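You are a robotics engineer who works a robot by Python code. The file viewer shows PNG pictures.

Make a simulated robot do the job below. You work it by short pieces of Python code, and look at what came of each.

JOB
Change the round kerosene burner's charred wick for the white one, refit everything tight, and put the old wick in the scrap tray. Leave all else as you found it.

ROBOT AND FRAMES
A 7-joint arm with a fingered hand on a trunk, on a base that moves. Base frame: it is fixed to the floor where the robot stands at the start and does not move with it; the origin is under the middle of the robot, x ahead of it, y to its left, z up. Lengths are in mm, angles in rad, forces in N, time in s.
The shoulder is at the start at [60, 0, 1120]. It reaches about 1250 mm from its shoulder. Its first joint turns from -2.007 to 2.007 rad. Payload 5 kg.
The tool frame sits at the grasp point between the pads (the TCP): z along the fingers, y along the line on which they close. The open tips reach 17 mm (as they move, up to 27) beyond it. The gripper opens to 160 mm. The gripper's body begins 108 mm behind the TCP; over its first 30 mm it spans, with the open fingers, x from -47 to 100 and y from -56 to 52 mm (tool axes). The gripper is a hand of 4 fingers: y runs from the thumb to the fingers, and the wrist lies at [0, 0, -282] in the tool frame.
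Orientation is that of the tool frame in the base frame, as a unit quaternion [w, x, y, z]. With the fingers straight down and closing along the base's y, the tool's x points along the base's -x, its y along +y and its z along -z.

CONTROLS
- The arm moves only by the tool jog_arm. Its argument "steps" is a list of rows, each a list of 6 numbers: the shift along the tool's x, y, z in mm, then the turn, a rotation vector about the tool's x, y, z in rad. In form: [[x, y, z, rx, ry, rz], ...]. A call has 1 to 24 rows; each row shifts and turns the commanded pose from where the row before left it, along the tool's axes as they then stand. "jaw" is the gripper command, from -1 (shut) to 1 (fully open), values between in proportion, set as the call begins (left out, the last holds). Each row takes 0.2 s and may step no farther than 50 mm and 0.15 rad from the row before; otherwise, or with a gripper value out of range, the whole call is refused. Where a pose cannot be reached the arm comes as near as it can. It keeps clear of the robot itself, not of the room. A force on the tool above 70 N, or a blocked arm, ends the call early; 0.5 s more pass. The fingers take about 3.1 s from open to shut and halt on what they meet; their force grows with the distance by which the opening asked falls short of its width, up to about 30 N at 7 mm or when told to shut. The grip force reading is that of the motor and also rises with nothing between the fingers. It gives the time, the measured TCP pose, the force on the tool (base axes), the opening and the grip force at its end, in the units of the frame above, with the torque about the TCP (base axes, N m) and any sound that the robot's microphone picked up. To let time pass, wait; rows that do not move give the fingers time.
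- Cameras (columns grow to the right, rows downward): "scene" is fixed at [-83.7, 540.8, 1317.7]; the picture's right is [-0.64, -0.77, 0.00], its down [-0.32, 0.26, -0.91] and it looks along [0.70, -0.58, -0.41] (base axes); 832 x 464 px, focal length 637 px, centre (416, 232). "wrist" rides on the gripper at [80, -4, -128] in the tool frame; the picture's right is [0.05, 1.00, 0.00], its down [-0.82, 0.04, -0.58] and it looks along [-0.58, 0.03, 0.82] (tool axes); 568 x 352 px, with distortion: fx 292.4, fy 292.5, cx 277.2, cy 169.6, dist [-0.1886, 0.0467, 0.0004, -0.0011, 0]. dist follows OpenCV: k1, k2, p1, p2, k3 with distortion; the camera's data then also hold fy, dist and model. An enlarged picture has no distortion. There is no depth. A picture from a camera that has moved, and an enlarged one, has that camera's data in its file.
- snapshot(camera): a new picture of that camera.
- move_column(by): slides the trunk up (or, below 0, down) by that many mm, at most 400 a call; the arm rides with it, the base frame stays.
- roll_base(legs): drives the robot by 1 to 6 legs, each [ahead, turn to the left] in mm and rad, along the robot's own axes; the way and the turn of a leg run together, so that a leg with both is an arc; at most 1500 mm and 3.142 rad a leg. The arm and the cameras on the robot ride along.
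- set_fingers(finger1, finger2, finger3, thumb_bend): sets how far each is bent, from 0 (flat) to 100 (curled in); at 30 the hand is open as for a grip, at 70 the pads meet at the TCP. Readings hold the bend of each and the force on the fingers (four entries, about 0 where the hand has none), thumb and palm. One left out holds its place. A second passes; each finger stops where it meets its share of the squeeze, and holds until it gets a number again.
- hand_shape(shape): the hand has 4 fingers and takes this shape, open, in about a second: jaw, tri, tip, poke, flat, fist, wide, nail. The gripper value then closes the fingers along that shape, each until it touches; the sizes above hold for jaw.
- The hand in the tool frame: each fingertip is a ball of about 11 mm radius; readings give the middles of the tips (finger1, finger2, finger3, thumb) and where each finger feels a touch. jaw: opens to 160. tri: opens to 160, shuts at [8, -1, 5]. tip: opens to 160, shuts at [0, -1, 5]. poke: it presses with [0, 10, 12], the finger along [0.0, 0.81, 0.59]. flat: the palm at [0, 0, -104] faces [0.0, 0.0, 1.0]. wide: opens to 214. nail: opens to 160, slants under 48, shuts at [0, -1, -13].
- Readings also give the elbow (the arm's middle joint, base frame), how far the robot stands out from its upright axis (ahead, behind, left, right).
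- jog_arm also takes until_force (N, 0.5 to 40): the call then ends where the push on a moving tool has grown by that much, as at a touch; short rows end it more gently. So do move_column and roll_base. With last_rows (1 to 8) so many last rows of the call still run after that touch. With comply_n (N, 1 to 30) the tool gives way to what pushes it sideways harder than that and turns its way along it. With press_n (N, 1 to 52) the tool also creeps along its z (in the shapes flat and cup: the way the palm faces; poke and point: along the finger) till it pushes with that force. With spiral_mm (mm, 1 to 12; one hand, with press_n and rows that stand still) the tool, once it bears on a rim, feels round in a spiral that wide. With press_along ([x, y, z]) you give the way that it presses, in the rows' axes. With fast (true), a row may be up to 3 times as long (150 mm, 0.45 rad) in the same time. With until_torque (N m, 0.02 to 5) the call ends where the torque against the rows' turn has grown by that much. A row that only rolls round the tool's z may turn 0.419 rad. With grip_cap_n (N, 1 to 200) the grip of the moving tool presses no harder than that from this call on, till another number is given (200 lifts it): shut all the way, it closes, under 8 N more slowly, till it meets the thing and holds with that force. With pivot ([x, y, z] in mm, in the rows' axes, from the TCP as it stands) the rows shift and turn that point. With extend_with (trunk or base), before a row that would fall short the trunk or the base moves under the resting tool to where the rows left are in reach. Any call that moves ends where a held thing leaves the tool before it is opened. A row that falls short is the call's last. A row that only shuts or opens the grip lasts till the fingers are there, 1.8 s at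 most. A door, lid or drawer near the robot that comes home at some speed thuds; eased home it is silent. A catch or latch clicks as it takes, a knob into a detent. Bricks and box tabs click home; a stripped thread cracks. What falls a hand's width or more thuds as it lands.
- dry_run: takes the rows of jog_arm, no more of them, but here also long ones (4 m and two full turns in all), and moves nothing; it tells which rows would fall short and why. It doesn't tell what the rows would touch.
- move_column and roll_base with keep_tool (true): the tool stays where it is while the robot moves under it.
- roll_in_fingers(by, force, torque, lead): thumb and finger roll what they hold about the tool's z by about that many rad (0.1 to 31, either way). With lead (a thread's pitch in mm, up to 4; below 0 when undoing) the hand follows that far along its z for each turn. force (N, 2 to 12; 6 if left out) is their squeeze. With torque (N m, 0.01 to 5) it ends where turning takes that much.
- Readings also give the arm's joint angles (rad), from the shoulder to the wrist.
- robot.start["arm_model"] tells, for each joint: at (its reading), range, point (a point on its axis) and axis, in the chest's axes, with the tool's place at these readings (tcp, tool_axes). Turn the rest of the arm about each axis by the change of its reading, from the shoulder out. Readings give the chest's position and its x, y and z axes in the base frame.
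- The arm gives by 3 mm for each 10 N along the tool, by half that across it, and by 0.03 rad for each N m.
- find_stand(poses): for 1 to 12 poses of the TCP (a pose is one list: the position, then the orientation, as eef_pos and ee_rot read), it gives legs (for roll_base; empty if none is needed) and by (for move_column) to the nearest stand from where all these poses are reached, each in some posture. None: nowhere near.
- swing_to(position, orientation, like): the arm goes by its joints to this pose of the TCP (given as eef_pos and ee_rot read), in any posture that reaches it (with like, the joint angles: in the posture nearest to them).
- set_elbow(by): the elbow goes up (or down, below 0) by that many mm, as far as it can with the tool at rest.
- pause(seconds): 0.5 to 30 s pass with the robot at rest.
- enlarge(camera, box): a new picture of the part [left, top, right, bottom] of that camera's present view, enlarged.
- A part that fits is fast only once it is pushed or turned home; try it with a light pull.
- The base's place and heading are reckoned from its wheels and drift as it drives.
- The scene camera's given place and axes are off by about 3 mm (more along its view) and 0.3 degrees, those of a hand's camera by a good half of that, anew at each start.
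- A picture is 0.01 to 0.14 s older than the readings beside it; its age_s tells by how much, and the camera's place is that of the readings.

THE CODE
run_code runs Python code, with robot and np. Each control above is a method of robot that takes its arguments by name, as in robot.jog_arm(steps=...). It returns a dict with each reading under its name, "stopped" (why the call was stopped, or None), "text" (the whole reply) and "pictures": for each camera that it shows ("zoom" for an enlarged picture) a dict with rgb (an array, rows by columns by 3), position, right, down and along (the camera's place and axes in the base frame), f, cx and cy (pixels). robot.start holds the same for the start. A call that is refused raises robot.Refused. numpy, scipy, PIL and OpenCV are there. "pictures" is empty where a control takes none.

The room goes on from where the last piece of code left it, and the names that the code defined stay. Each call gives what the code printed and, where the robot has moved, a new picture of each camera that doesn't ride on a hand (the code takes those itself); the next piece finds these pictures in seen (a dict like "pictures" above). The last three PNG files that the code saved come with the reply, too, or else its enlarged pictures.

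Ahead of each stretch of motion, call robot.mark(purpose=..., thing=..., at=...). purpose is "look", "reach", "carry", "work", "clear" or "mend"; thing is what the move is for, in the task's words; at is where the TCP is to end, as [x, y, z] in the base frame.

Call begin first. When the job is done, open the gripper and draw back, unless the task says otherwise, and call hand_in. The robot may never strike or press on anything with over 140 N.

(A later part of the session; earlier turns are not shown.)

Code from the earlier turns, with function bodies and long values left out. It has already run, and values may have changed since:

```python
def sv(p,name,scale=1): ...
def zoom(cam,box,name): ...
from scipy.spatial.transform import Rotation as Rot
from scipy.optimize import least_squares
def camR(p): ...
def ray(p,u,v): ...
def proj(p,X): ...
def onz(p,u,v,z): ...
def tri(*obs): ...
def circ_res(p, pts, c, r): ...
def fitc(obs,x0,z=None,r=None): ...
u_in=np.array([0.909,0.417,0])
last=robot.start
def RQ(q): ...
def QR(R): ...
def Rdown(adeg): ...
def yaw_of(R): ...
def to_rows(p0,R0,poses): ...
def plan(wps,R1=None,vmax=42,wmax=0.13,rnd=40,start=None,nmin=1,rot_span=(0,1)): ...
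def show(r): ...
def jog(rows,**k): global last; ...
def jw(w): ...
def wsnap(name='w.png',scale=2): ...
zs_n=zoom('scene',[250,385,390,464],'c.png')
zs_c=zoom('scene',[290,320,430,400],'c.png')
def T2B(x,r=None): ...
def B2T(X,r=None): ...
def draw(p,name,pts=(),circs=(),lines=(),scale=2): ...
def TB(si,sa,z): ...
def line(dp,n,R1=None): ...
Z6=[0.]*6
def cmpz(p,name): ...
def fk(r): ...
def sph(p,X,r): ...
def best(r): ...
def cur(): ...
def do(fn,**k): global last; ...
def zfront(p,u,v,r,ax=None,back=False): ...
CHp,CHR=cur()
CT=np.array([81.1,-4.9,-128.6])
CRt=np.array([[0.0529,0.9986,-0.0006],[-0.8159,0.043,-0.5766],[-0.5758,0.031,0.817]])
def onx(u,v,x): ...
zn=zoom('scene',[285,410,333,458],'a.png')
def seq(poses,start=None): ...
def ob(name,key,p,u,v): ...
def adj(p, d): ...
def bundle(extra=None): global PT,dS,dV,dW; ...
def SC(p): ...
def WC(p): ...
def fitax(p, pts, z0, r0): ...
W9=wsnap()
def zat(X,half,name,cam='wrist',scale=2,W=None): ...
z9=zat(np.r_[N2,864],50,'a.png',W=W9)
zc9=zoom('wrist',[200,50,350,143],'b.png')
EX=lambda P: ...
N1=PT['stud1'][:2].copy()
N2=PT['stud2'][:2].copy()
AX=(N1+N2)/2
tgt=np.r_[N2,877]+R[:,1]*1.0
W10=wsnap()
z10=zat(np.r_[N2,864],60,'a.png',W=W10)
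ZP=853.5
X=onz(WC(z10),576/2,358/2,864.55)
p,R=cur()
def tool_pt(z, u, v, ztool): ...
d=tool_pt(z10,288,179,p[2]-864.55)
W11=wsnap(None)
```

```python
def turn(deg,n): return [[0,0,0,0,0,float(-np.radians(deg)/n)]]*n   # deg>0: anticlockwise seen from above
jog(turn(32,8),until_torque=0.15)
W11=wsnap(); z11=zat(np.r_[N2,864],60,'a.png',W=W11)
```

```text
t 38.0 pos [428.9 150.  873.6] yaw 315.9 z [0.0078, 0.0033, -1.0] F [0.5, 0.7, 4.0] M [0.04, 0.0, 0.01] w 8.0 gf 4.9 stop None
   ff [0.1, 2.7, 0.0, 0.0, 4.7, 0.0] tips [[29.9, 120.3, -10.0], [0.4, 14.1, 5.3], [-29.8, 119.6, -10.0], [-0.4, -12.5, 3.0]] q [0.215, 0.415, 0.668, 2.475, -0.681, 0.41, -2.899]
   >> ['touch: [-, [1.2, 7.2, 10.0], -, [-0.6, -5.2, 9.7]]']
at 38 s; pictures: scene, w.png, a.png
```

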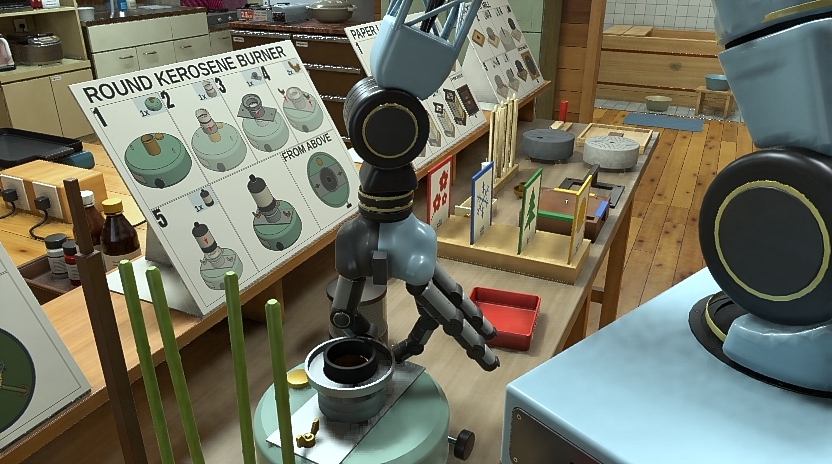

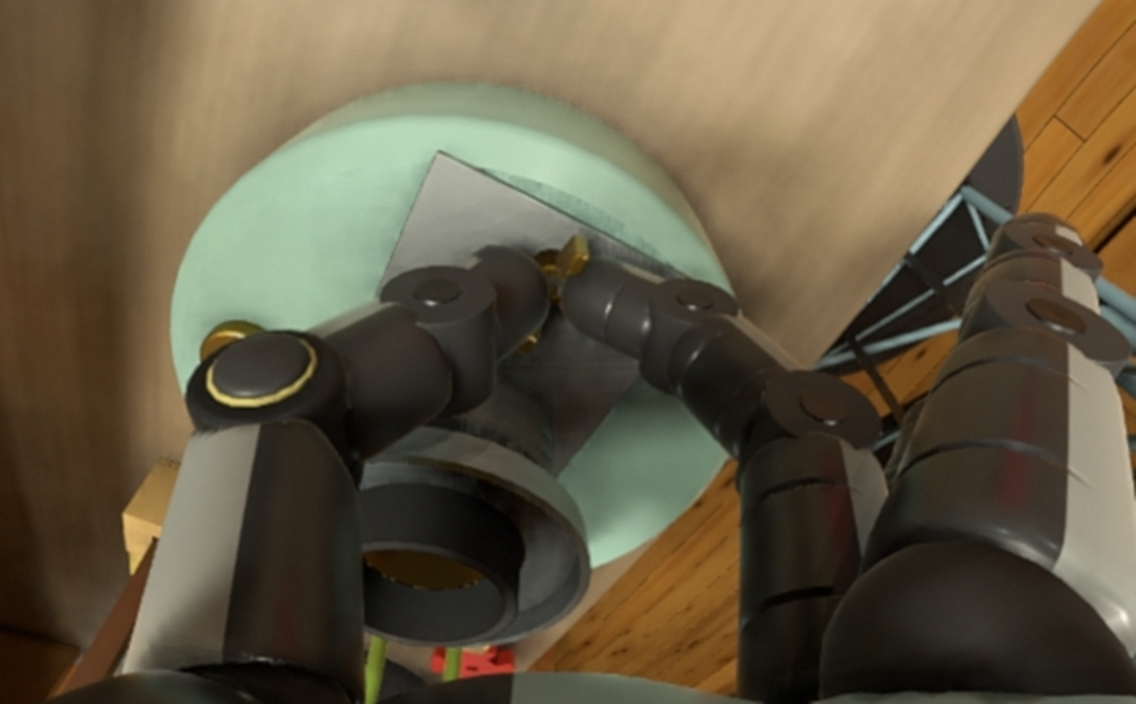

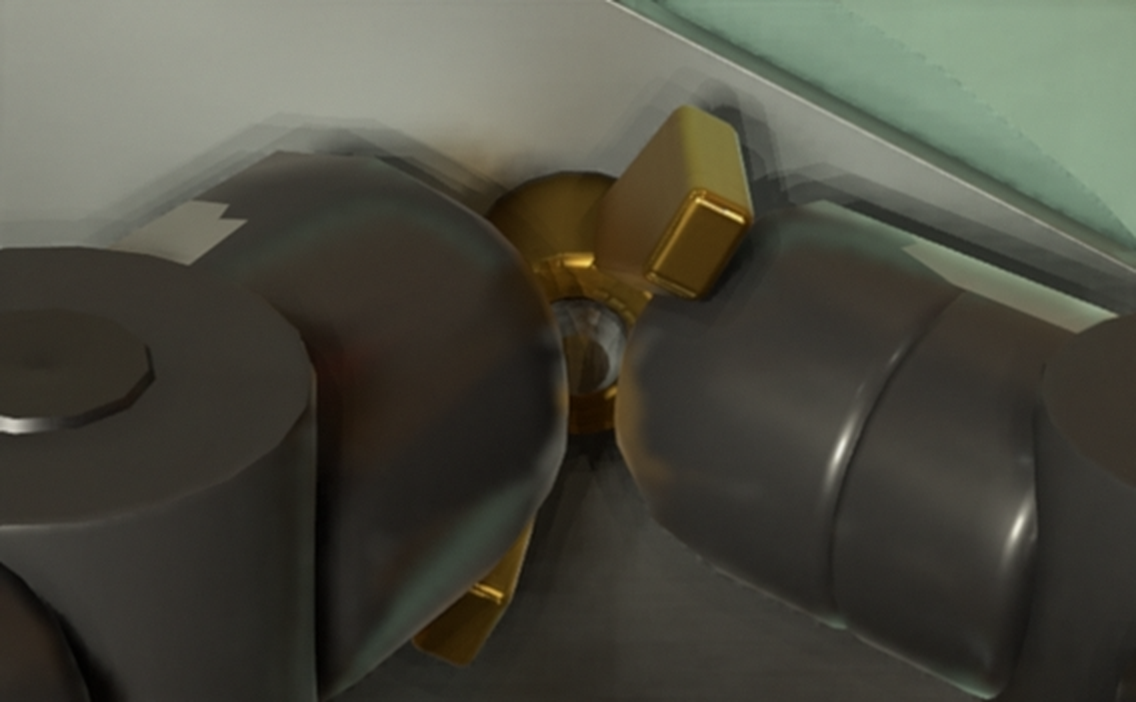

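```python
def Rtilt(yaw,tdeg,tdir):
    # hand straight down with this yaw, then leaned so the wrist moves toward compass direction tdir
    d=np.array([np.cos(np.radians(tdir)),np.sin(np.radians(tdir)),0]); ax=np.cross([0,0,1.],d)
    return Rot.from_rotvec(ax*np.radians(tdeg)).as_matrix()@Rdown(yaw)
def at_pt(X,R,tp): return np.array(X,float)-R@np.array(tp,float),R
def interp_to(X1,R1,tp,n):
    p,R=cur(); X0=p+R@np.array(tp,float); rv=Rot.from_matrix(R.T@R1).as_rotvec()
    return to_rows(p,R,[at_pt(X0+(np.array(X1)-X0)*k/n,R@Rot.from_rotvec(rv*k/n).as_matrix(),tp) for k in range(1,n+1)])
def wing_angle(z,u,v,N,zz): 
    X=onz(WC(z),u,v,zz); return np.degrees(np.arctan2(X[1]-N[1],X[0]-N[0]))%360,X
print(wing_angle(z11,698/2,243/2,N2,873.1))
p,R=cur(); tp=[0,0,4.3]; X=p+R@tp; print(X)
jog(interp_to(X+[0,0,1.5],Rtilt(326,9,326),tp,8),jaw=-1,until_torque=0.2)
W11=wsnap(); z11=zat(np.r_[N2,864],60,'a.png',W=W11)
```

```text
(np.float64(288.968995782612), array([433.5 , 137.85, 873.1 ]))
[428.98 150.38 868.95]
t 40.0 pos [429.1 149.9 874.3] yaw 325.9 z [-0.1315, 0.0882, -0.9874] F [1.3, -0.2, 0.7] M [-0.01, -0.02, 0.01] w 7.2 gf 5.0 stop None
   ff [0.0, 1.9, 0.0, 0.0, 3.7, 0.0] tips [[29.9, 120.3, -10.0], [0.4, 14.1, 5.3], [-29.8, 119.6, -10.0], [0.4, -11.7, 2.2]] q [0.625, 0.677, 1.086, 2.409, -0.819, 0.649, -3.007]
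   >> ['touch: [-, [3.6, 6.0, 8.1], -, [-5.3, -5.4, 8.0]]']
at 40 s; pictures: scene, w.png, a.png
```

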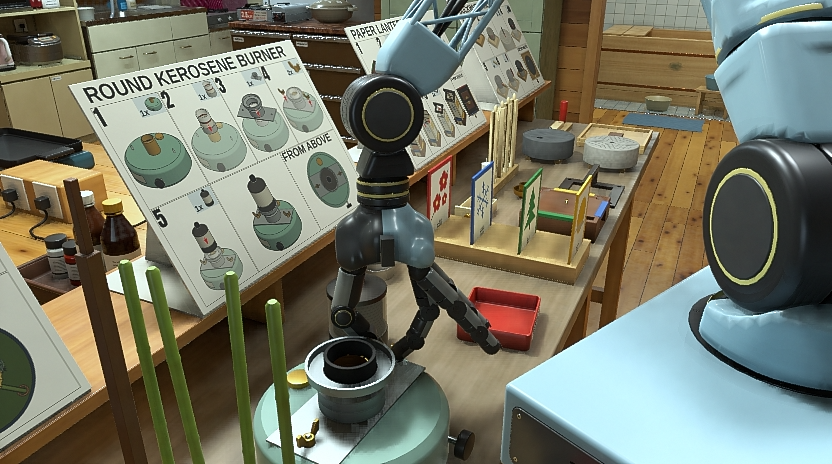

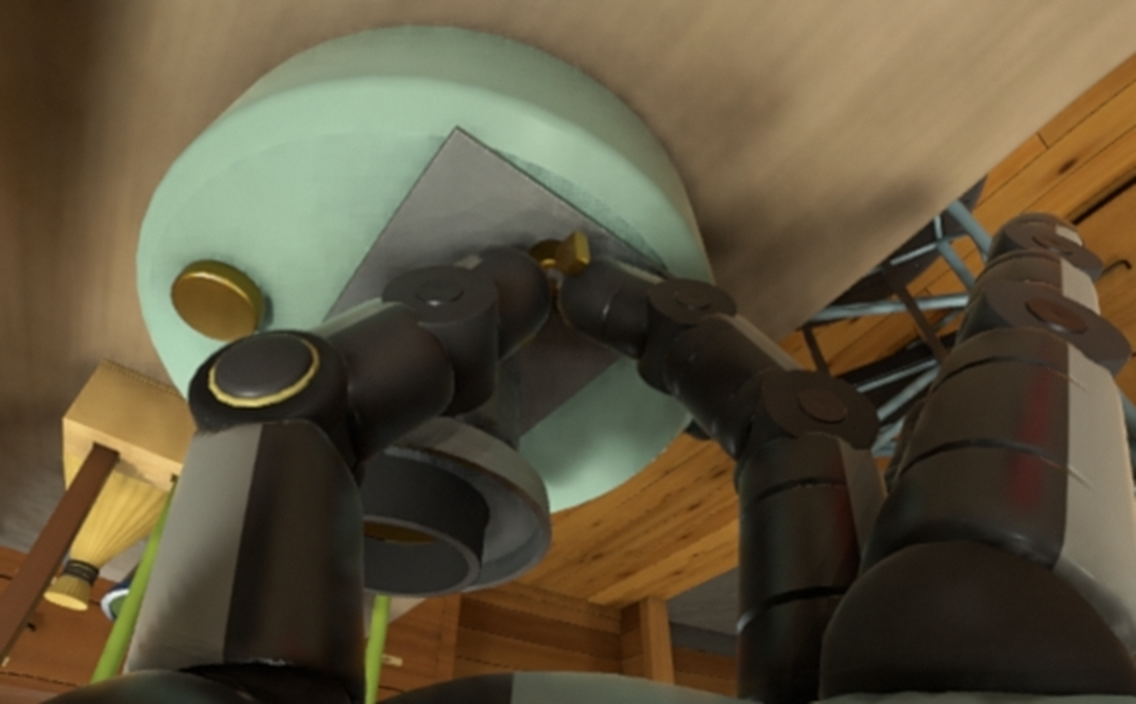

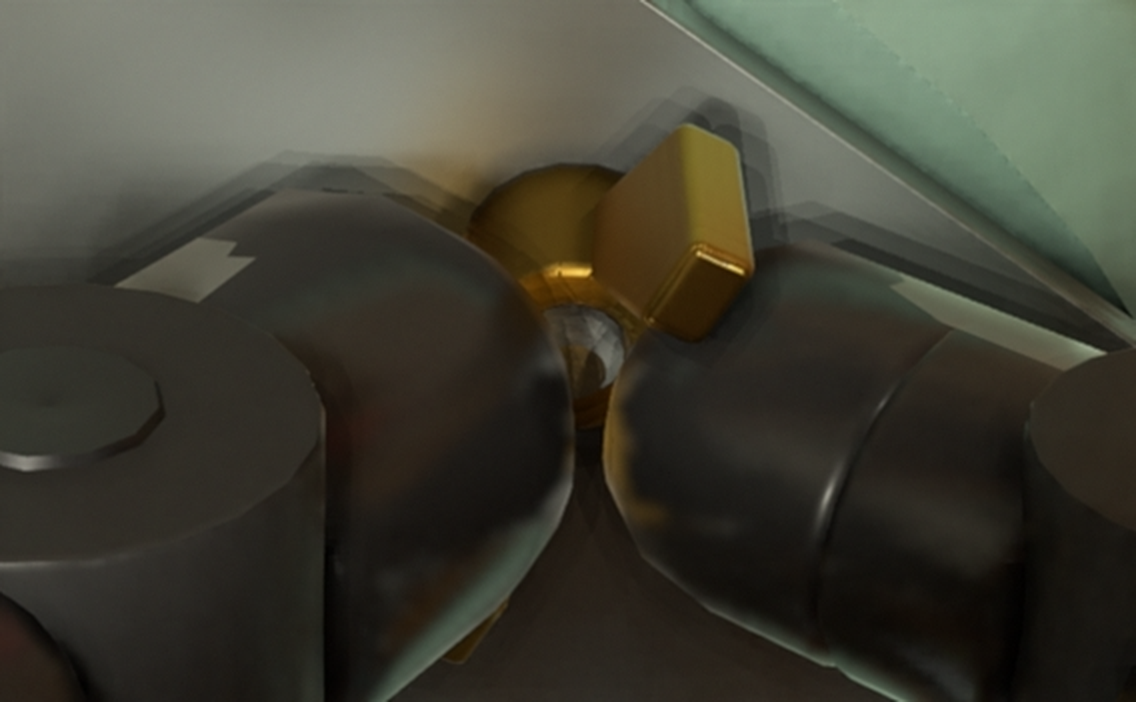

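```python
print(wing_angle(z11,697/2,292/2,N2,873.1))
print('corner',onz(WC(W11),457/2,128/2,ZP),PT['cD'])
print(last['elbow'])
# nut shape from the earlier view
q=WC(z10); dirw=np.array([np.cos(np.radians(290.8)),np.sin(np.radians(290.8)),0]); nrm=np.cross([0,0,1],dirw)
q=SC(zs_n); c=np.r_[N1,ZP]
def inplane(q,u,v,c,off):
    o,d=ray(q,u,v); t=np.dot(c+nrm*off-o,nrm)/np.dot(d,nrm); X=o+t*d-c; return round(X@dirw,1),round(X[2],1)
qn=SC(zn)
print('far wing', [inplane(qn,u,v,c,-1.8) for u,v in [(477,120),(513,89),(515,184),(470,258),(449,226)]])
print('near wing', [inplane(qn,u,v,c,-1.8) for u,v in [(315,281),(349,248),(389,292),(388,345),(330,368)]])
print('hub top',fitc([(qn,[(356,260),(415,218),(468,255),(410,301)])],[*N1,863,6],z=None)[0], zfront(qn,412,301,6.1,N1),zfront(qn,420,369,6.7,N1))
```

```text
(np.float64(298.6958823378513), array([435.46, 139.09, 873.1 ]))
corner [474.57 150.3  853.5 ] [474.67 150.04 853.38]
[351.2, -161.7, 1496.8]
far wing [(np.float64(10.5), np.float64(20.2)), (np.float64(16.7), np.float64(19.7)), (np.float64(15.8), np.float64(7.5)), (np.float64(7.5), np.float64(3.8)), (np.float64(4.6), np.float64(10.4))]
near wing [(np.float64(-16.6), np.float64(19.7)), (np.float64(-11.1), np.float64(19.7)), (np.float64(-5.6), np.float64(9.6)), (np.float64(-6.5), np.float64(3.2)), (np.float64(-15.6), np.float64(7.5))]
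hub top [1625.44 -367.59 -383.49   22.36] 862.0666067325994 853.4105258383256
at 40 s; pictures: none, as the robot has not moved
```

```python
THT=np.array([[-91.8,4.3,-92.4,-17,-73.6,-55],[-51.6,4.7,-60.7,-16.5,-75.6,-57.5],[-38.3,4.4,-50.2,-16.2,-70.3,-54.5],[-21.8,3.5,-36.6,-15.3,-62.4,-49.8],[-12,3,-28,-16,-56.5,-48]])
FGT=np.array([[11,4.5,31,-10,50,-49],[19.8,4.9,37.9,-11,54,-50.4],[30.4,6.2,47.2,-12.8,59.2,-52.6],[36,6.3,52.7,-12.7,63.7,-53],[50,6.3,63.8,-15.6,69.2,-55.9],[90,6.5,91,-18.5,72,-58],[124.5,-15,110.3,-30.9,78.6,-64.9]])
def digit(tab,y,x,base):
    v=[np.interp(y,tab[:,0],tab[:,k]) for k in range(6)]
    J=np.array([[x,v[0],v[1]],[x,v[2],v[3]],[x,v[4],v[5]],[x,base,-110]]); rr=[11.3,13.5,15.5,16]; out=[]
    for i in range(3):
        for t in np.linspace(0,1,7): out.append(np.r_[J[i]*(1-t)+J[i+1]*t,rr[i]*(1-t)+rr[i+1]*t])
    return np.array(out)
def hand(yt,y2,ys):
    H={'thumb':digit(THT,yt,0,-42),'f2':digit(FGT,y2,0,42),'f1':digit(FGT,ys,30,42),'f3':digit(FGT,ys,-30,42)}
    H['body']=np.array([[0,0,z,r] for z,r in [(-140,62),(-170,55),(-210,42),(-250,50),(-282,60),(-320,55)]]+[[-50,0,-165,20],[82,-4,-134,20],[60,-4,-140,14]])
    return H
def cyl(P,c,r,z0,z1):
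    d=np.linalg.norm(P[:,:2]-np.array(c)[:2],axis=1)-r; h=np.maximum(z0-P[:,2],P[:,2]-z1)
    return np.where((d<0)&(h<0),np.maximum(d,h),np.hypot(np.maximum(d,0),np.maximum(h,0)))
ZT=780.
WORLD={'collar':lambda P:cyl(P,AX,49,895.6,906),'neck':lambda P:cyl(P,AX,37.5,850,896),'wick':lambda P:cyl(P,AX,28.3,850,916),
 'tank':lambda P:cyl(P,AX,105,ZT,851),'filler':lambda P:cyl(P,(471,250),16,850,862),'chimney':lambda P:np.minimum(cyl(P,CHp,43,ZT,893),cyl(P,CHp,13,ZT,916)),
 'sticks':lambda P:np.min([cyl(P,c,7,ZT,h) for c,h in [((262,373),1105),((300,386),1112),((345,412),1110),((383,433),1105),((431,450),1160)]],axis=0),
 'shelf':lambda P:np.hypot(np.maximum(645-P@u_in,0),np.maximum(np.maximum(893-P[:,2],P[:,2]-917),0)),
 'sheet':lambda P:np.where(P[:,2]>910,((655+(P[:,2]-915)*0.58)-P@u_in)*0.865,999),
 'table':lambda P:P[:,2]-ZT,
 'robot':lambda P:np.hypot(np.hypot(np.maximum(P[:,0]-175,0),np.maximum(np.abs(P[:,1])-248,0)),np.maximum(P[:,2]-1022,0))}
def clear(poses,H,skip=(),top=5):
    res={}
    for p,R in poses:
        for hn,A in H.items():
            P=A[:,:3]@R.T+p
            for wn,f in WORLD.items():
                if wn in skip: continue
                d=float((f(P)-A[:,3]).min()); res[(hn,wn)]=min(res.get((hn,wn),1e9),d)
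    return [(k,round(v,1)) for k,v in sorted(res.items(),key=lambda kv:kv[1])[:top]]
print('now',clear([cur()],hand(-12,14,120)))
def circle(N,z0,dz,a0,a1,R,tp,rho=18.2,step=30):
    n=int(np.ceil(abs(a1-a0)/step)); A=np.linspace(a0,a1,n+1)
    return [at_pt([N[0]+rho*np.cos(np.radians(a)),N[1]+rho*np.sin(np.radians(a)),z0+dz*(a-a0)/(a1-a0)],R,tp) for a in A]
for N,nm,yaws,td in ((N2,'N2',(255,265,275,285),290),(N1,'N1',(285,295,305),110)):
  for w in (60,76):
    for yaw in yaws:
        for t in ((8,12) if nm=='N2' else (6,9)):
            yt=-(w/2+12); R=Rtilt(yaw,t,td)
            print(nm,w,yaw,t,clear(circle(N,869,0,0,360,R,[0,yt,4.6]),hand(yt,w/2+9,124),top=4))
```

```text
now [(('thumb', 'collar'), 5.4), (('f2', 'tank'), 7.3), (('thumb', 'tank'), 8.9), (('thumb', 'neck'), 17.0), (('thumb', 'wick'), 26.1)]
N2 60 255 8 [(('f2', 'collar'), 1.3), (('f2', 'neck'), 6.2), (('thumb', 'tank'), 6.8), (('thumb', 'collar'), 8.1)]
N2 60 255 12 [(('f2', 'collar'), 0.7), (('f2', 'neck'), 6.4), (('thumb', 'tank'), 6.8), (('thumb', 'collar'), 9.5)]
N2 60 265 8 [(('thumb', 'collar'), 6.6), (('thumb', 'tank'), 6.8), (('f2', 'tank'), 9.8), (('thumb', 'neck'), 11.2)]
N2 60 265 12 [(('thumb', 'tank'), 6.8), (('thumb', 'collar'), 8.1), (('thumb', 'neck'), 11.2), (('f2', 'tank'), 12.2)]
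N2 60 275 8 [(('thumb', 'collar'), 4.9), (('thumb', 'tank'), 6.8), (('f2', 'tank'), 7.9), (('thumb', 'neck'), 11.2)]
N2 60 275 12 [(('thumb', 'collar'), 6.3), (('thumb', 'tank'), 6.8), (('f2', 'tank'), 9.4), (('thumb', 'neck'), 11.2)]
N2 60 285 8 [(('thumb', 'collar'), 3.1), (('f2', 'tank'), 6.0), (('thumb', 'tank'), 6.8), (('thumb', 'neck'), 11.2)]
N2 60 285 12 [(('thumb', 'collar'), 4.5), (('f2', 'tank'), 6.5), (('thumb', 'tank'), 6.8), (('thumb', 'neck'), 11.2)]
N2 76 255 8 [(('thumb', 'tank'), 6.6), (('thumb', 'collar'), 7.0), (('f2', 'collar'), 9.1), (('thumb', 'neck'), 11.2)]
N2 76 255 12 [(('thumb', 'tank'), 6.6), (('f2', 'collar'), 8.1), (('thumb', 'collar'), 8.5), (('thumb', 'neck'), 11.2)]
N2 76 265 8 [(('thumb', 'collar'), 5.7), (('thumb', 'tank'), 6.6), (('f2', 'tank'), 10.7), (('thumb', 'neck'), 11.2)]
N2 76 265 12 [(('thumb', 'tank'), 6.6), (('thumb', 'collar'), 7.2), (('thumb', 'neck'), 11.2), (('f2', 'tank'), 13.6)]
N2 76 275 8 [(('thumb', 'collar'), 4.2), (('thumb', 'tank'), 6.6), (('f2', 'tank'), 8.5), (('thumb', 'neck'), 11.2)]
N2 76 275 12 [(('thumb', 'collar'), 5.7), (('thumb', 'tank'), 6.6), (('f2', 'tank'), 10.3), (('thumb', 'neck'), 11.2)]
N2 76 285 8 [(('thumb', 'collar'), 2.7), (('f2', 'tank'), 6.2), (('thumb', 'tank'), 6.6), (('thumb', 'neck'), 11.2)]
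N2 76 285 12 [(('thumb', 'collar'), 4.1), (('thumb', 'tank'), 6.6), (('f2', 'tank'), 6.8), (('thumb', 'neck'), 11.2)]
N1 60 285 6 [(('body', 'sticks'), -6.3), (('thumb', 'collar'), -0.1), (('f2', 'tank'), 4.3), (('thumb', 'tank'), 6.8)]
N1 60 285 9 [(('body', 'sticks'), -14.7), (('thumb', 'collar'), 1.3), (('f2', 'tank'), 3.9), (('thumb', 'tank'), 6.8)]
N1 60 295 6 [(('body', 'sticks'), 1.7), (('thumb', 'collar'), 2.4), (('f2', 'tank'), 5.7), (('thumb', 'tank'), 6.8)]
N1 60 295 9 [(('body', 'sticks'), -6.8), (('thumb', 'collar'), 3.7), (('f2', 'tank'), 6.1), (('thumb', 'tank'), 6.8)]
N1 60 305 6 [(('thumb', 'collar'), 4.5), (('thumb', 'tank'), 6.8), (('f2', 'tank'), 7.2), (('thumb', 'neck'), 11.2)]
N1 60 305 9 [(('body', 'sticks'), 3.1), (('thumb', 'collar'), 5.6), (('thumb', 'tank'), 6.8), (('f2', 'tank'), 8.3)]
N1 76 285 6 [(('body', 'sticks'), -6.3), (('thumb', 'collar'), -0.0), (('f2', 'tank'), 5.8), (('thumb', 'tank'), 6.6)]
N1 76 285 9 [(('body', 'sticks'), -14.7), (('thumb', 'collar'), 1.4), (('f2', 'tank'), 5.3), (('thumb', 'tank'), 6.6)]
N1 76 295 6 [(('f3', 'robot'), -1.2), (('thumb', 'collar'), 2.0), (('body', 'sticks'), 3.8), (('f2', 'tank'), 5.9)]
N1 76 295 9 [(('body', 'sticks'), -4.1), (('f3', 'robot'), -1.1), (('thumb', 'collar'), 3.5), (('f2', 'tank'), 6.3)]
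N1 76 305 6 [(('thumb', 'collar'), 3.9), (('thumb', 'tank'), 6.6), (('f2', 'tank'), 7.6), (('f3', 'robot'), 8.7)]
N1 76 305 9 [(('thumb', 'collar'), 5.0), (('thumb', 'tank'), 6.6), (('body', 'sticks'), 6.9), (('f3', 'robot'), 8.3)]
at 40 s; pictures: none, as the robot has not moved
```

```python
RS2=Rtilt(265,10,290); tpT=np.array([0,-44.,4.6])
p,R=cur(); c0=np.r_[N2,869.5]
rv=Rot.from_matrix(R.T@RS2).as_rotvec(); n=10; ps=[]
pe,_=circle(N2,869,0,355,385,RS2,tpT)[0]
for k in range(1,n+1):
    Rk=R@Rot.from_rotvec(rv*k/n).as_matrix(); pk,_=at_pt(c0,Rk,[0,0,4.5]); s=np.clip((k-4)/(n-4),0,1)
    ps.append((pk+s*(pe-at_pt(c0,RS2,[0,0,4.5])[0]),Rk))
print(clear(ps[3:],hand(-44,41,124)))
robot.mark(purpose='work',thing='right wing nut',at=pe.tolist())
jog(seq(ps),jaw=jw(64))
W12=wsnap(); z12=zat(np.r_[N2,864],60,'a.png',W=W12); P12=last
print('thumb',cur()[0]+cur()[1]@np.array(last['fingertips'][3])-np.r_[N2,ZP])
```

```text
[(('thumb', 'tank'), 5.9), (('f2', 'tank'), 6.6), (('f2', 'collar'), 22.8), (('thumb', 'collar'), 27.6), (('f2', 'neck'), 28.8)]
t 42.5 pos [403.7 150.9 877.5] yaw 264.5 z [-0.0534, 0.159, -0.9858] F [0.0, -0.3, 0.5] M [0.0, 0.01, -0.01] w 64.7 gf 0.1 stop None
   ff [0.0, 0.1, 0.0, 0.0, 0.1, 0.0] tips [[30.3, 123.4, -13.1], [0.0, 43.0, 5.7], [-29.7, 124.3, -14.9], [0.2, -45.4, 3.8]] q [0.572, 0.504, 0.967, 2.524, -0.672, 0.394, -2.087]
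thumb [19.55 -2.49 16.91]
at 42 s; pictures: scene, w.png, a.png
```

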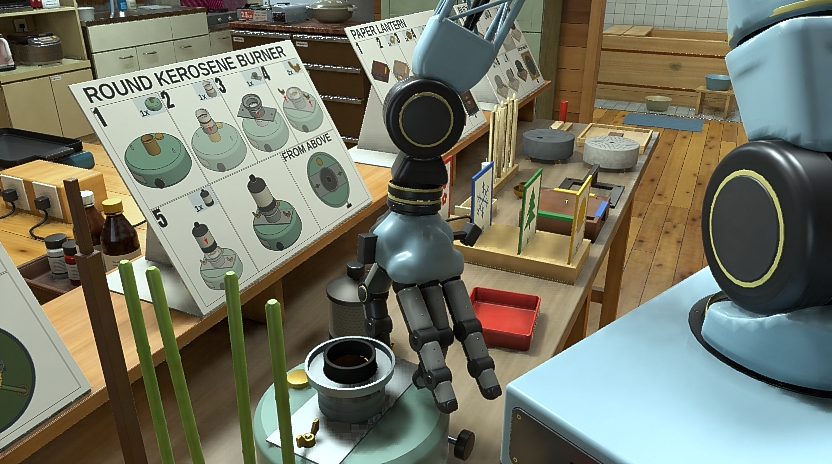

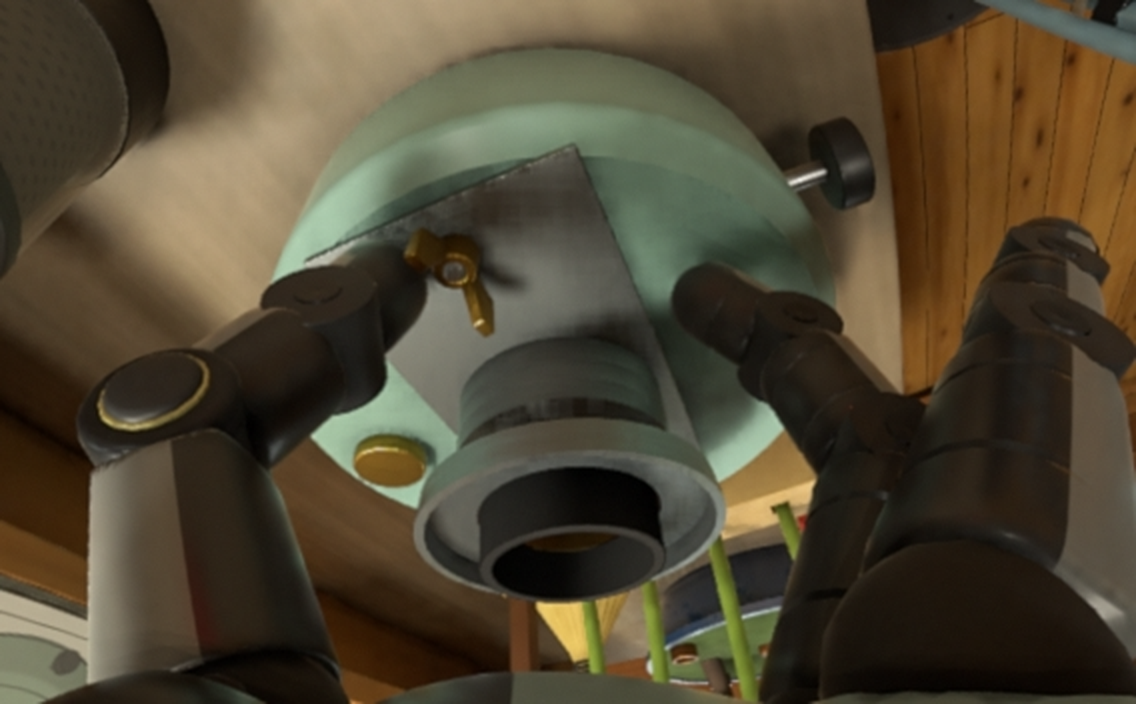

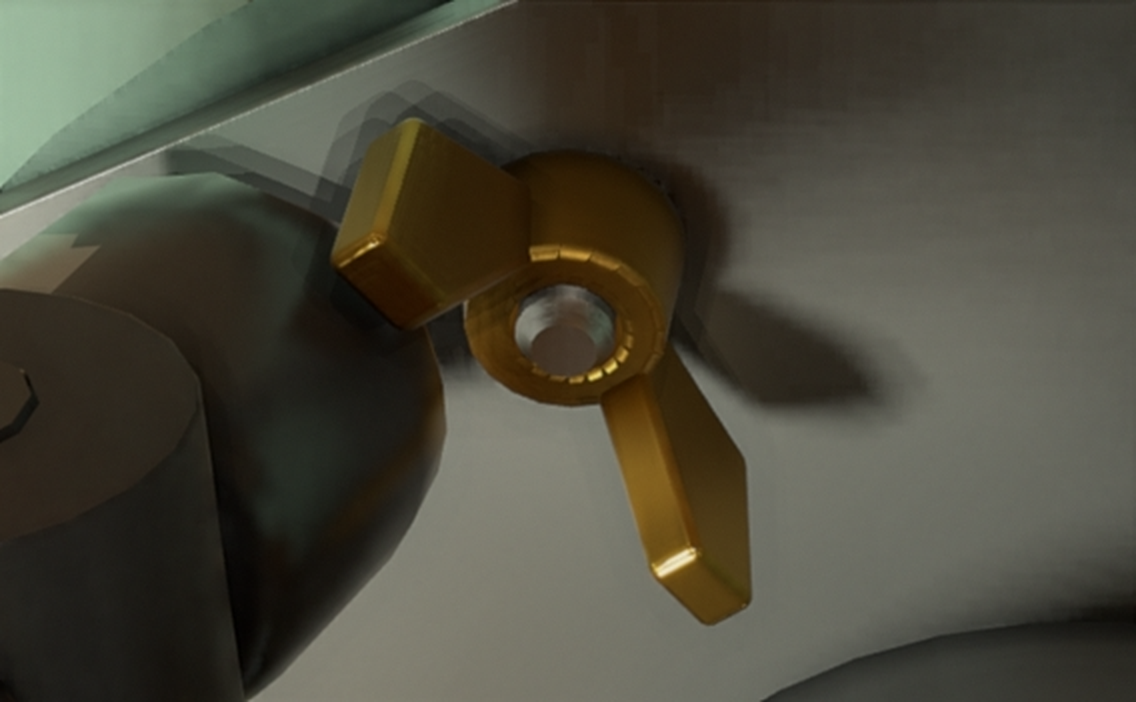

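```python
def nut_lines(N,z0,ang,R=None):
    d=np.array([np.cos(np.radians(ang)),np.sin(np.radians(ang)),0]); nr=np.cross([0,0,1],d); c=np.r_[N[:2],z0]; L=[]
    prof=[(5.6,9.0),(11.1,19.7),(16.6,19.7),(16.2,7.5),(6.5,3.2)]
    for s in (1,-1):
        for o in (1.8,-1.8): L.append(np.array([c+s*d*a+nr*o+[0,0,h] for a,h in prof]))
    th=np.linspace(0,2*np.pi,40)
    for r,h in ((6.1,8.6),(6.7,0),(3.1,8.6)): L.append(c+np.c_[r*np.cos(th),r*np.sin(th),np.full(40,h)])
    return L
def lock(z,u,v,X):
    # shift the camera so that the known point X falls on the pixel (u,v)
    q=WC(z); o,d=ray(q,u,v); X=np.array(X,float); q=dict(q); q['position']=np.array(q['position'])+(X-(o+d*np.dot(X-o,d))); return q
def meas(z,stud,wings,N,zs=864.55):
    q=lock(z,stud[0]/2,stud[1]/2,np.r_[N,zs]); print('camera shift',np.array(q['position'])-WC(z)['position'])
    def f(x):
        d=np.array([np.cos(x[0]),np.sin(x[0]),0])*13.85; c=np.r_[N,ZP+19.7+x[1]]
        return np.concatenate([proj(q,c+s*d)[0]-np.array(w)/2 for s,w in zip((1,-1),wings) if w is not None])
    b=min((least_squares(f,[a,0.]) for a in (0.5,2,3.5,5)),key=lambda s:s.cost)
    return np.degrees(b.x[0])%360,b.x[1],np.round(b.fun,1),q
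m=meas(z12,(564,350),[(390,285),(700,590)],N2); print(m[:3])
tpT=np.array([0,-45.,4.3])
ps=circle(N2,869,0.8,355,355+450,RS2,tpT)[1:]
jog(seq(ps),until_force=6)
W13=wsnap(); z13=zat(np.r_[N2,864],60,'a.png',W=W13); P13=last
print('thumb',cur()[0]+cur()[1]@tpT-np.r_[N2,ZP])
```

```text
camera shift [-0.97  0.93  0.54]
(np.float64(300.2425833367139), np.float64(0.24368490325883965), array([ 0.5,  0.5,  0. , -0.4]))
t 44.7 pos [377.4 171.1 875.7] yaw 265.3 z [-0.0644, 0.1632, -0.9845] F [3.0, 1.7, 0.5] M [0.03, -0.03, 0.13] w 65.4 gf 0.2 stop None
   ff [0.1, 0.1, 0.0, 0.0, 3.0, 0.0] tips [[30.3, 123.4, -13.1], [0.0, 43.0, 5.7], [-29.7, 124.3, -14.9], [0.3, -46.2, 4.5]] q [0.513, 0.485, 0.967, 2.562, -0.67, 0.356, -2.032]
   >> ['touch: [-, -, -, [10.8, -43.5, 1.6]]', 'out of reach, approached as far as the arm can: row 5 (row 5: joint 4 at its end (1 is at the shoulder); short by 9.0 mm and 0.0 rad)']
thumb [-6.84 18.04 14.63]
at 45 s; pictures: scene, w.png, a.png
```

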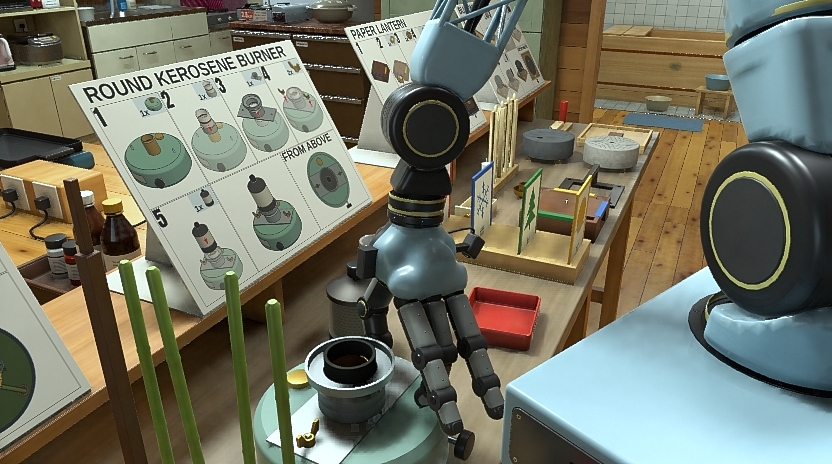

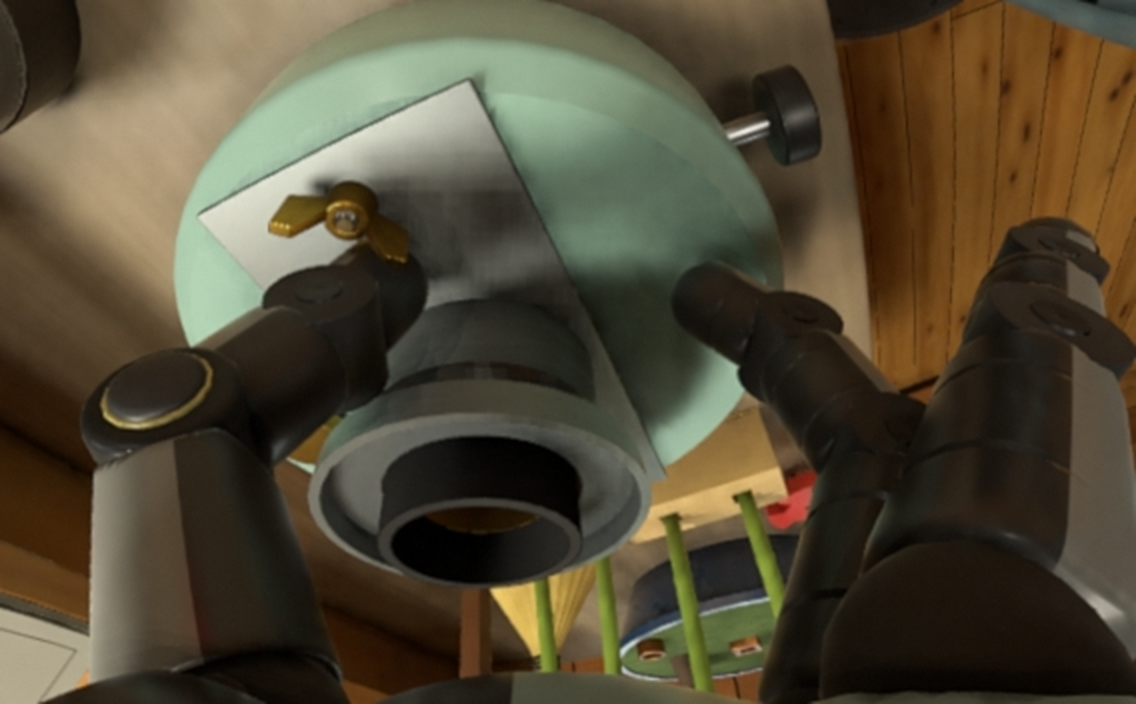

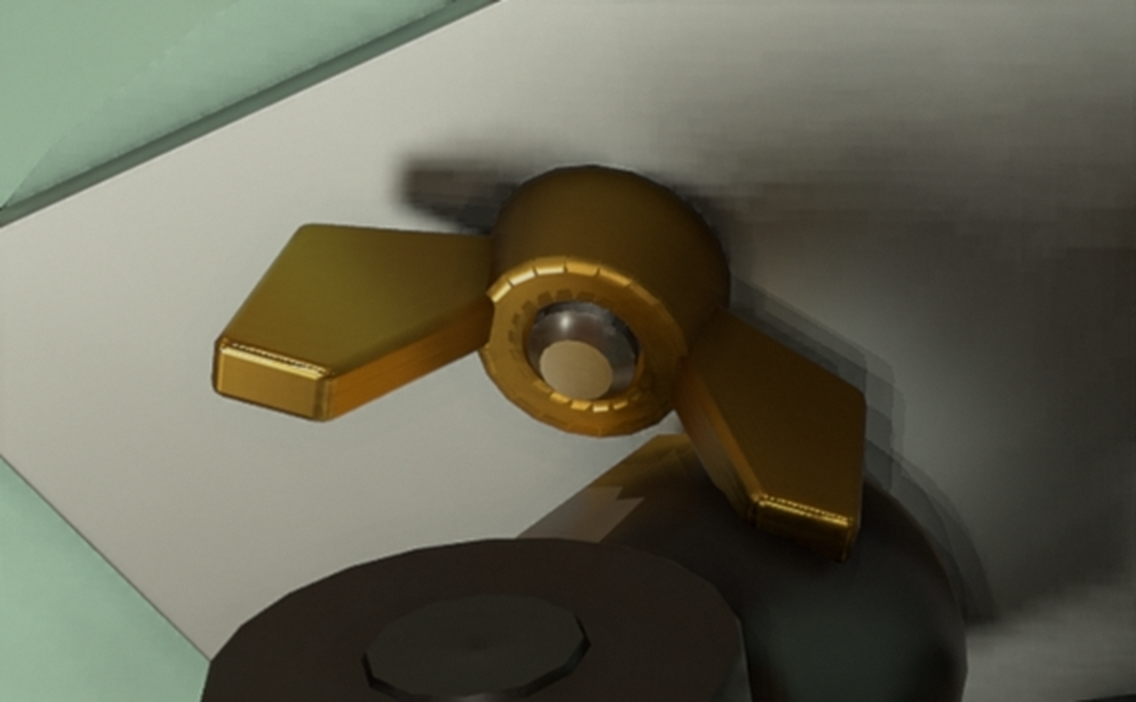

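```python
m=meas(z13,(575,370),[(272,382),(803,535)],N2); print(m[:3])
do('move_column',by=-170,keep_tool=True)
print(last['chest position'],last['elbow'],cur()[0],fk(last)[0])
print('thumb',cur()[0]+cur()[1]@tpT-np.r_[N2,ZP])
W13=wsnap(); z13=zat(np.r_[N2,864],60,'a.png',W=W13); P13=last
```

```text
camera shift [-1.02  0.48 -0.07]
(np.float64(335.0830325469137), np.float64(0.2546959319378968), array([ 0.5,  0.3, -3.5, -0.8]))
t 46.3 pos [377.6 170.  876.4] yaw 265.3 z [-0.0658, 0.1619, -0.9846] F [0.4, 2.2, 0.1] M [0.01, -0.01, 0.09] w 63.8 gf 0.0 stop None
   ff [0.0, 0.0, 0.1, 0.1, 1.9, 0.0] tips [[30.3, 123.4, -13.1], [0.0, 43.0, 5.7], [-29.7, 124.3, -14.9], [-0.6, -44.0, 4.1]] q [0.628, 0.463, 1.1, 2.555, -0.595, 0.422, -2.091]
   >> ['touch: [-, -, -, [10.8, -41.9, 0.0]]', 'out of reach, approached as far as the arm can: row 1']
[0.6, 0.1, 1096.6] [275.8, -109.0, 1533.5] [377.34 170.82 876.35] [377.22 171.17 876.33]
thumb [-7.22 17.6  15.11]
at 46 s; pictures: scene, w.png, a.png
```

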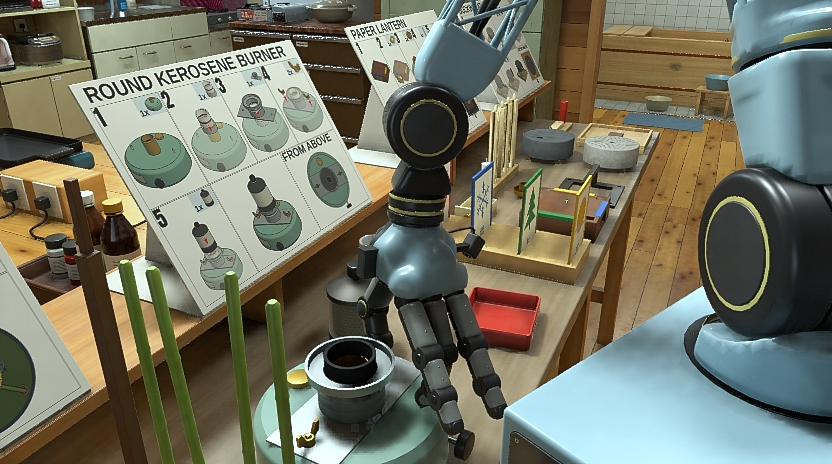

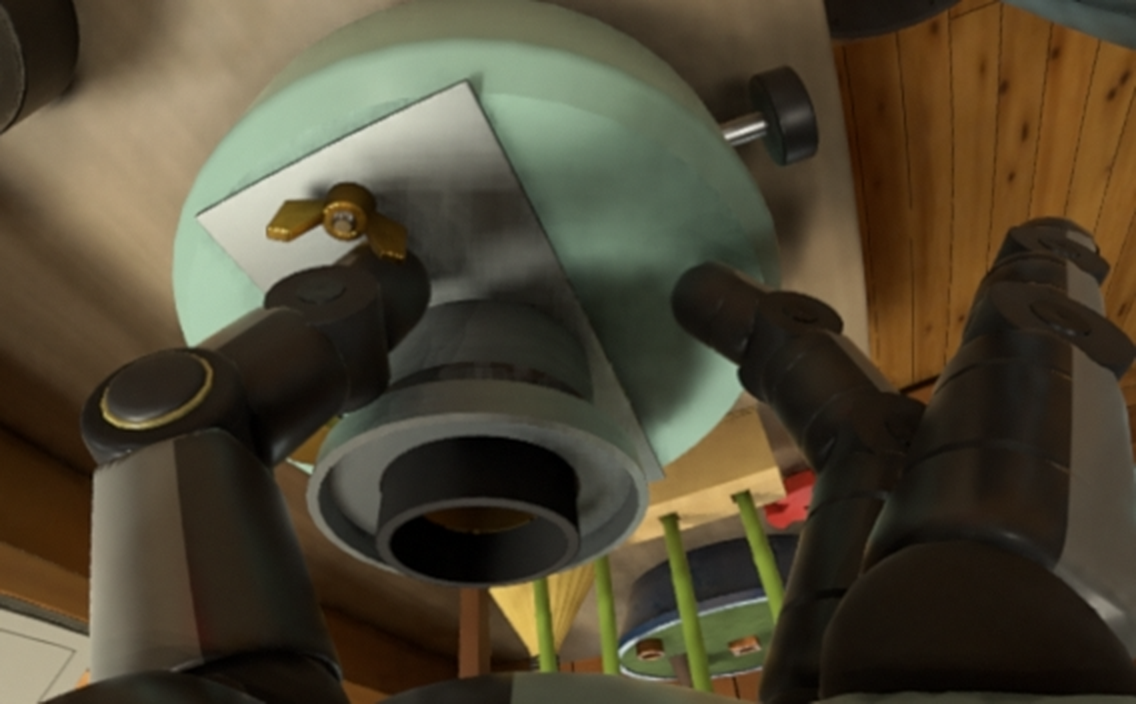

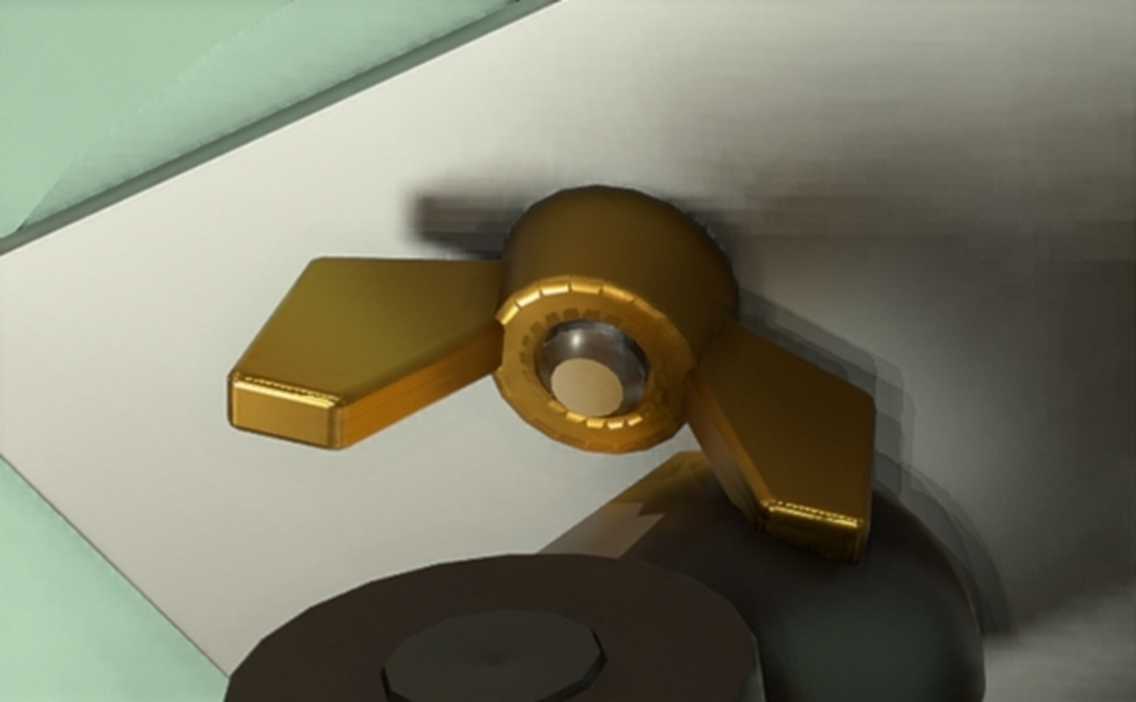

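```python
do('move_column',by=-150,keep_tool=True)
print(last['chest position'],last['elbow'],cur()[0],fk(last)[0])
print('thumb',cur()[0]+cur()[1]@tpT-np.r_[N2,ZP])
```

```text
t 47.2 pos [377.6 169.9 876.2] yaw 265.3 z [-0.0657, 0.1618, -0.9846] F [-0.1, 1.8, -0.1] M [0.04, 0.02, 0.11] w 64.6 gf 0.0 stop None
   ff [0.0, 0.0, 0.1, 0.0, 2.0, 0.0] tips [[30.3, 123.4, -13.1], [0.0, 43.0, 5.7], [-29.7, 124.3, -14.9], [-0.6, -44.0, 4.1]] q [0.663, 0.454, 1.138, 2.553, -0.572, 0.442, -2.108]
   >> ['touch: [-, -, -, [10.7, -41.6, -0.2]]', 'out of reach, approached as far as the arm can: row 1']
[0.0, 0.3, 1089.3] [266.9, -113.3, 1527.3] [376.74 170.1  876.11] [376.38 170.19 876.08]
thumb [-7.82 16.81 14.86]
at 47 s; pictures: scene
```

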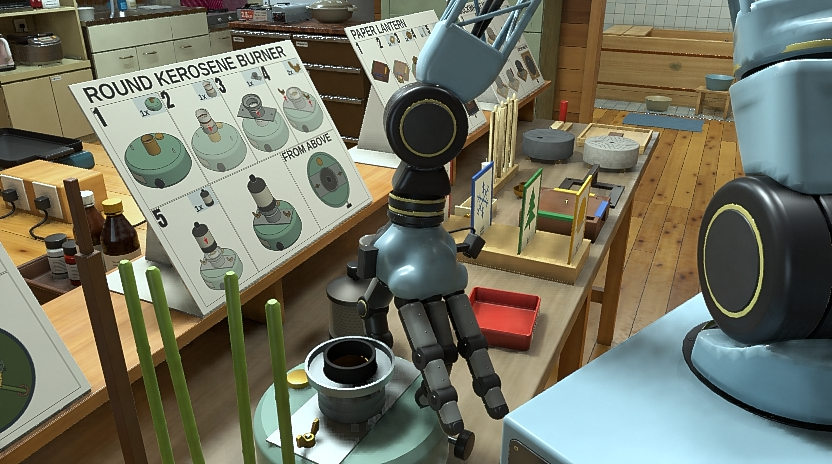

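```python
robot.mark(purpose='mend',thing='right wing nut',at=circle(N2,869.3,0,35,36,RS2,tpT)[0][0].tolist())
jog(seq(circle(N2,869.3,0,112,35,RS2,tpT,rho=19)[1:]))
do('move_column',by=-150,keep_tool=True)
print(last['chest position'],last['elbow'],cur()[0],fk(last)[0])
print('thumb',cur()[0]+cur()[1]@tpT-np.r_[N2,ZP])
```

```text
t 48.3 pos [400.8 163.3 877.9] yaw 264.2 z [-0.0655, 0.1639, -0.9843] F [0.6, -0.4, 0.5] M [-0.02, 0.04, 0.0] w 64.7 gf 0.0 stop None
   ff [0.1, 0.1, 0.0, 0.1, 0.0, 0.0] tips [[30.3, 123.4, -13.1], [0.0, 43.0, 5.7], [-29.7, 124.3, -14.9], [0.9, -44.7, 4.4]] q [0.674, 0.48, 1.117, 2.51, -0.581, 0.471, -2.126]
t 48.7 pos [400.7 163.  877.7] yaw 264.3 z [-0.0643, 0.1623, -0.9846] F [-0.2, 0.5, -0.3] M [0.05, 0.0, -0.03] w 64.7 gf 0.0 stop None
   ff [0.0, 0.0, 0.0, 0.1, 0.2, 0.0] tips [[30.3, 123.4, -13.1], [0.0, 43.0, 5.7], [-29.7, 124.3, -14.9], [0.9, -44.7, 4.4]] q [0.672, 0.48, 1.117, 2.51, -0.581, 0.469, -2.124]
   >> ['out of reach, approached as far as the arm can: row 1']
[-0.1, 0.2, 1089.3] [278.0, -124.3, 1527.1] [400.3  163.95 877.01] [400.13 164.36 876.71]
thumb [15.69  9.89 15.75]
at 49 s; pictures: scene
```

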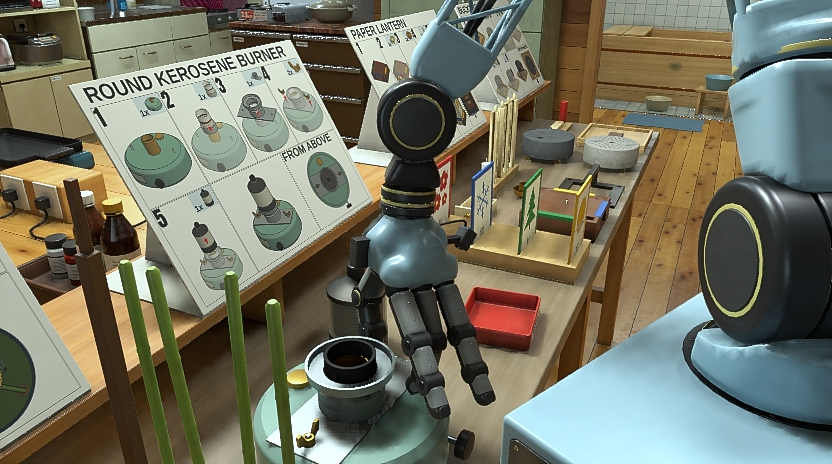

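```python
print(last['text'])
ps=circle(N2,869.3,0,35,395,RS2,tpT)[1:]
print(robot.dry_run(steps=seq(ps))['text'])
print(robot.find_stand(poses=[p.tolist()+QR(R) for p,R in ps])['text'])
print(robot.dry_run(steps=line([0,0,150],5))['text'])
print(robot.dry_run(steps=line([0,0,-60],5))['text'])
```

```text
time: 48.7
eef_pos: [400.7, 163.0, 877.7]
ee_rot: [0.031, -0.671, 0.737, 0.082]
wrist_force: [-0.2, 0.5, -0.3]
moment: [0.05, 0.0, -0.03]
grip_width: 64.7
grasp_force: 0.0
shape: tip
bend: [2.0, 54.0, 1.0, 54.0]
finger forces: [0.0, 0.0, 0.0, 0.1, 0.2, 0.0]
fingertips: [[30.3, 123.4, -13.1], [0.0, 43.0, 5.7], [-29.7, 124.3, -14.9], [0.9, -44.7, 4.4]]
joint angles: [0.672, 0.48, 1.117, 2.51, -0.581, 0.469, -2.124]
elbow: [278.0, -124.3, 1527.1]
out of reach, approached as far as the arm can: row 1
trunk travel left (down, up): [-442.0, 548.0]
robot x, y, heading: [4.3, 0.2, -0.002]
stands out: [495.0, 310.0, 350.0, 350.0]
chest position: [-0.1, 0.2, 1089.3]
chest axes: [[1.0, 0.0, -0.0001], [0.0, 1.0, -0.0001], [0.0001, 0.0001, 1.0]]
would fall short: row 4, 5 (row 4: joint 4 at its end (1 is at the shoulder); short by 9.0 mm and 0.0 rad; another posture of the arm reaches the last pose; with extend_with the robot looks for a place from which the rows are in reach)
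fingertips at the last pose, as now bent (base frame): [[275.0, 142.0, 894.0], [356.0, 168.0, 874.0], [279.0, 201.0, 905.0], [444.0, 161.0, 869.0]]
legs: []
by: -100.0
every row is in reach
fingertips at the last pose, as now bent (base frame): [[276.0, 142.0, 1044.0], [357.0, 168.0, 1024.0], [280.0, 201.0, 1056.0], [445.0, 160.0, 1019.0]]
every row is in reach
fingertips at the last pose, as now bent (base frame): [[276.0, 142.0, 834.0], [357.0, 168.0, 814.0], [280.0, 201.0, 846.0], [445.0, 160.0, 809.0]]
at 49 s; pictures: scene
```

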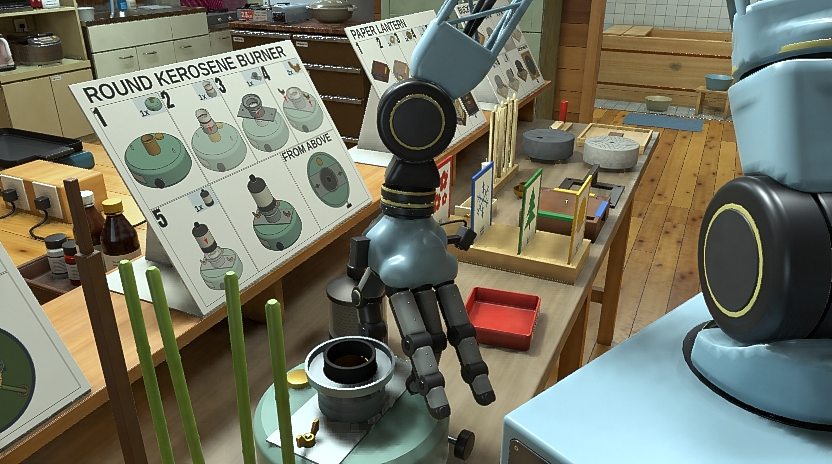

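```python
robot.mark(purpose='work',thing='right wing nut',at=circle(N2,870,0,115,116,RS2,tpT)[0][0].tolist())
ps=circle(N2,869.2,0.8,35,475,RS2,tpT)[1:]
jog(seq(ps),until_force=8,extend_with='trunk')
print(last['chest position'])
print('thumb',cur()[0]+cur()[1]@tpT-np.r_[N2,ZP])
W13=wsnap(); z13=zat(np.r_[N2,864],60,'a.png',W=W13); P13=last
```

```text
t 51.1 pos [376.  168.3 876.8] yaw 265.0 z [-0.0639, 0.1634, -0.9845] F [2.4, 1.4, 0.4] M [0.04, 0.0, 0.09] w 65.5 gf 0.1 stop None
   ff [0.0, 0.0, 0.1, 0.1, 2.9, 0.0] tips [[30.3, 123.4, -13.1], [0.0, 43.0, 5.7], [-29.7, 124.3, -14.9], [-0.3, -45.7, 3.9]] q [0.675, 0.45, 1.147, 2.559, -0.571, 0.438, -2.107]
   >> ['touch: [-, -, -, [9.9, -43.0, 0.3]]', 'out of reach, approached as far as the arm can: row 4 (row 4: joint 4 at its end (1 is at the shoulder); short by 8.0 mm and 0.0 rad)', 'moved under the tool (ahead, left, up): [0.0, 0.0, 0.0]']
[-0.1, 0.3, 1089.3]
thumb [-9.42 15.17 15.69]
at 51 s; pictures: scene, w.png, a.png
```

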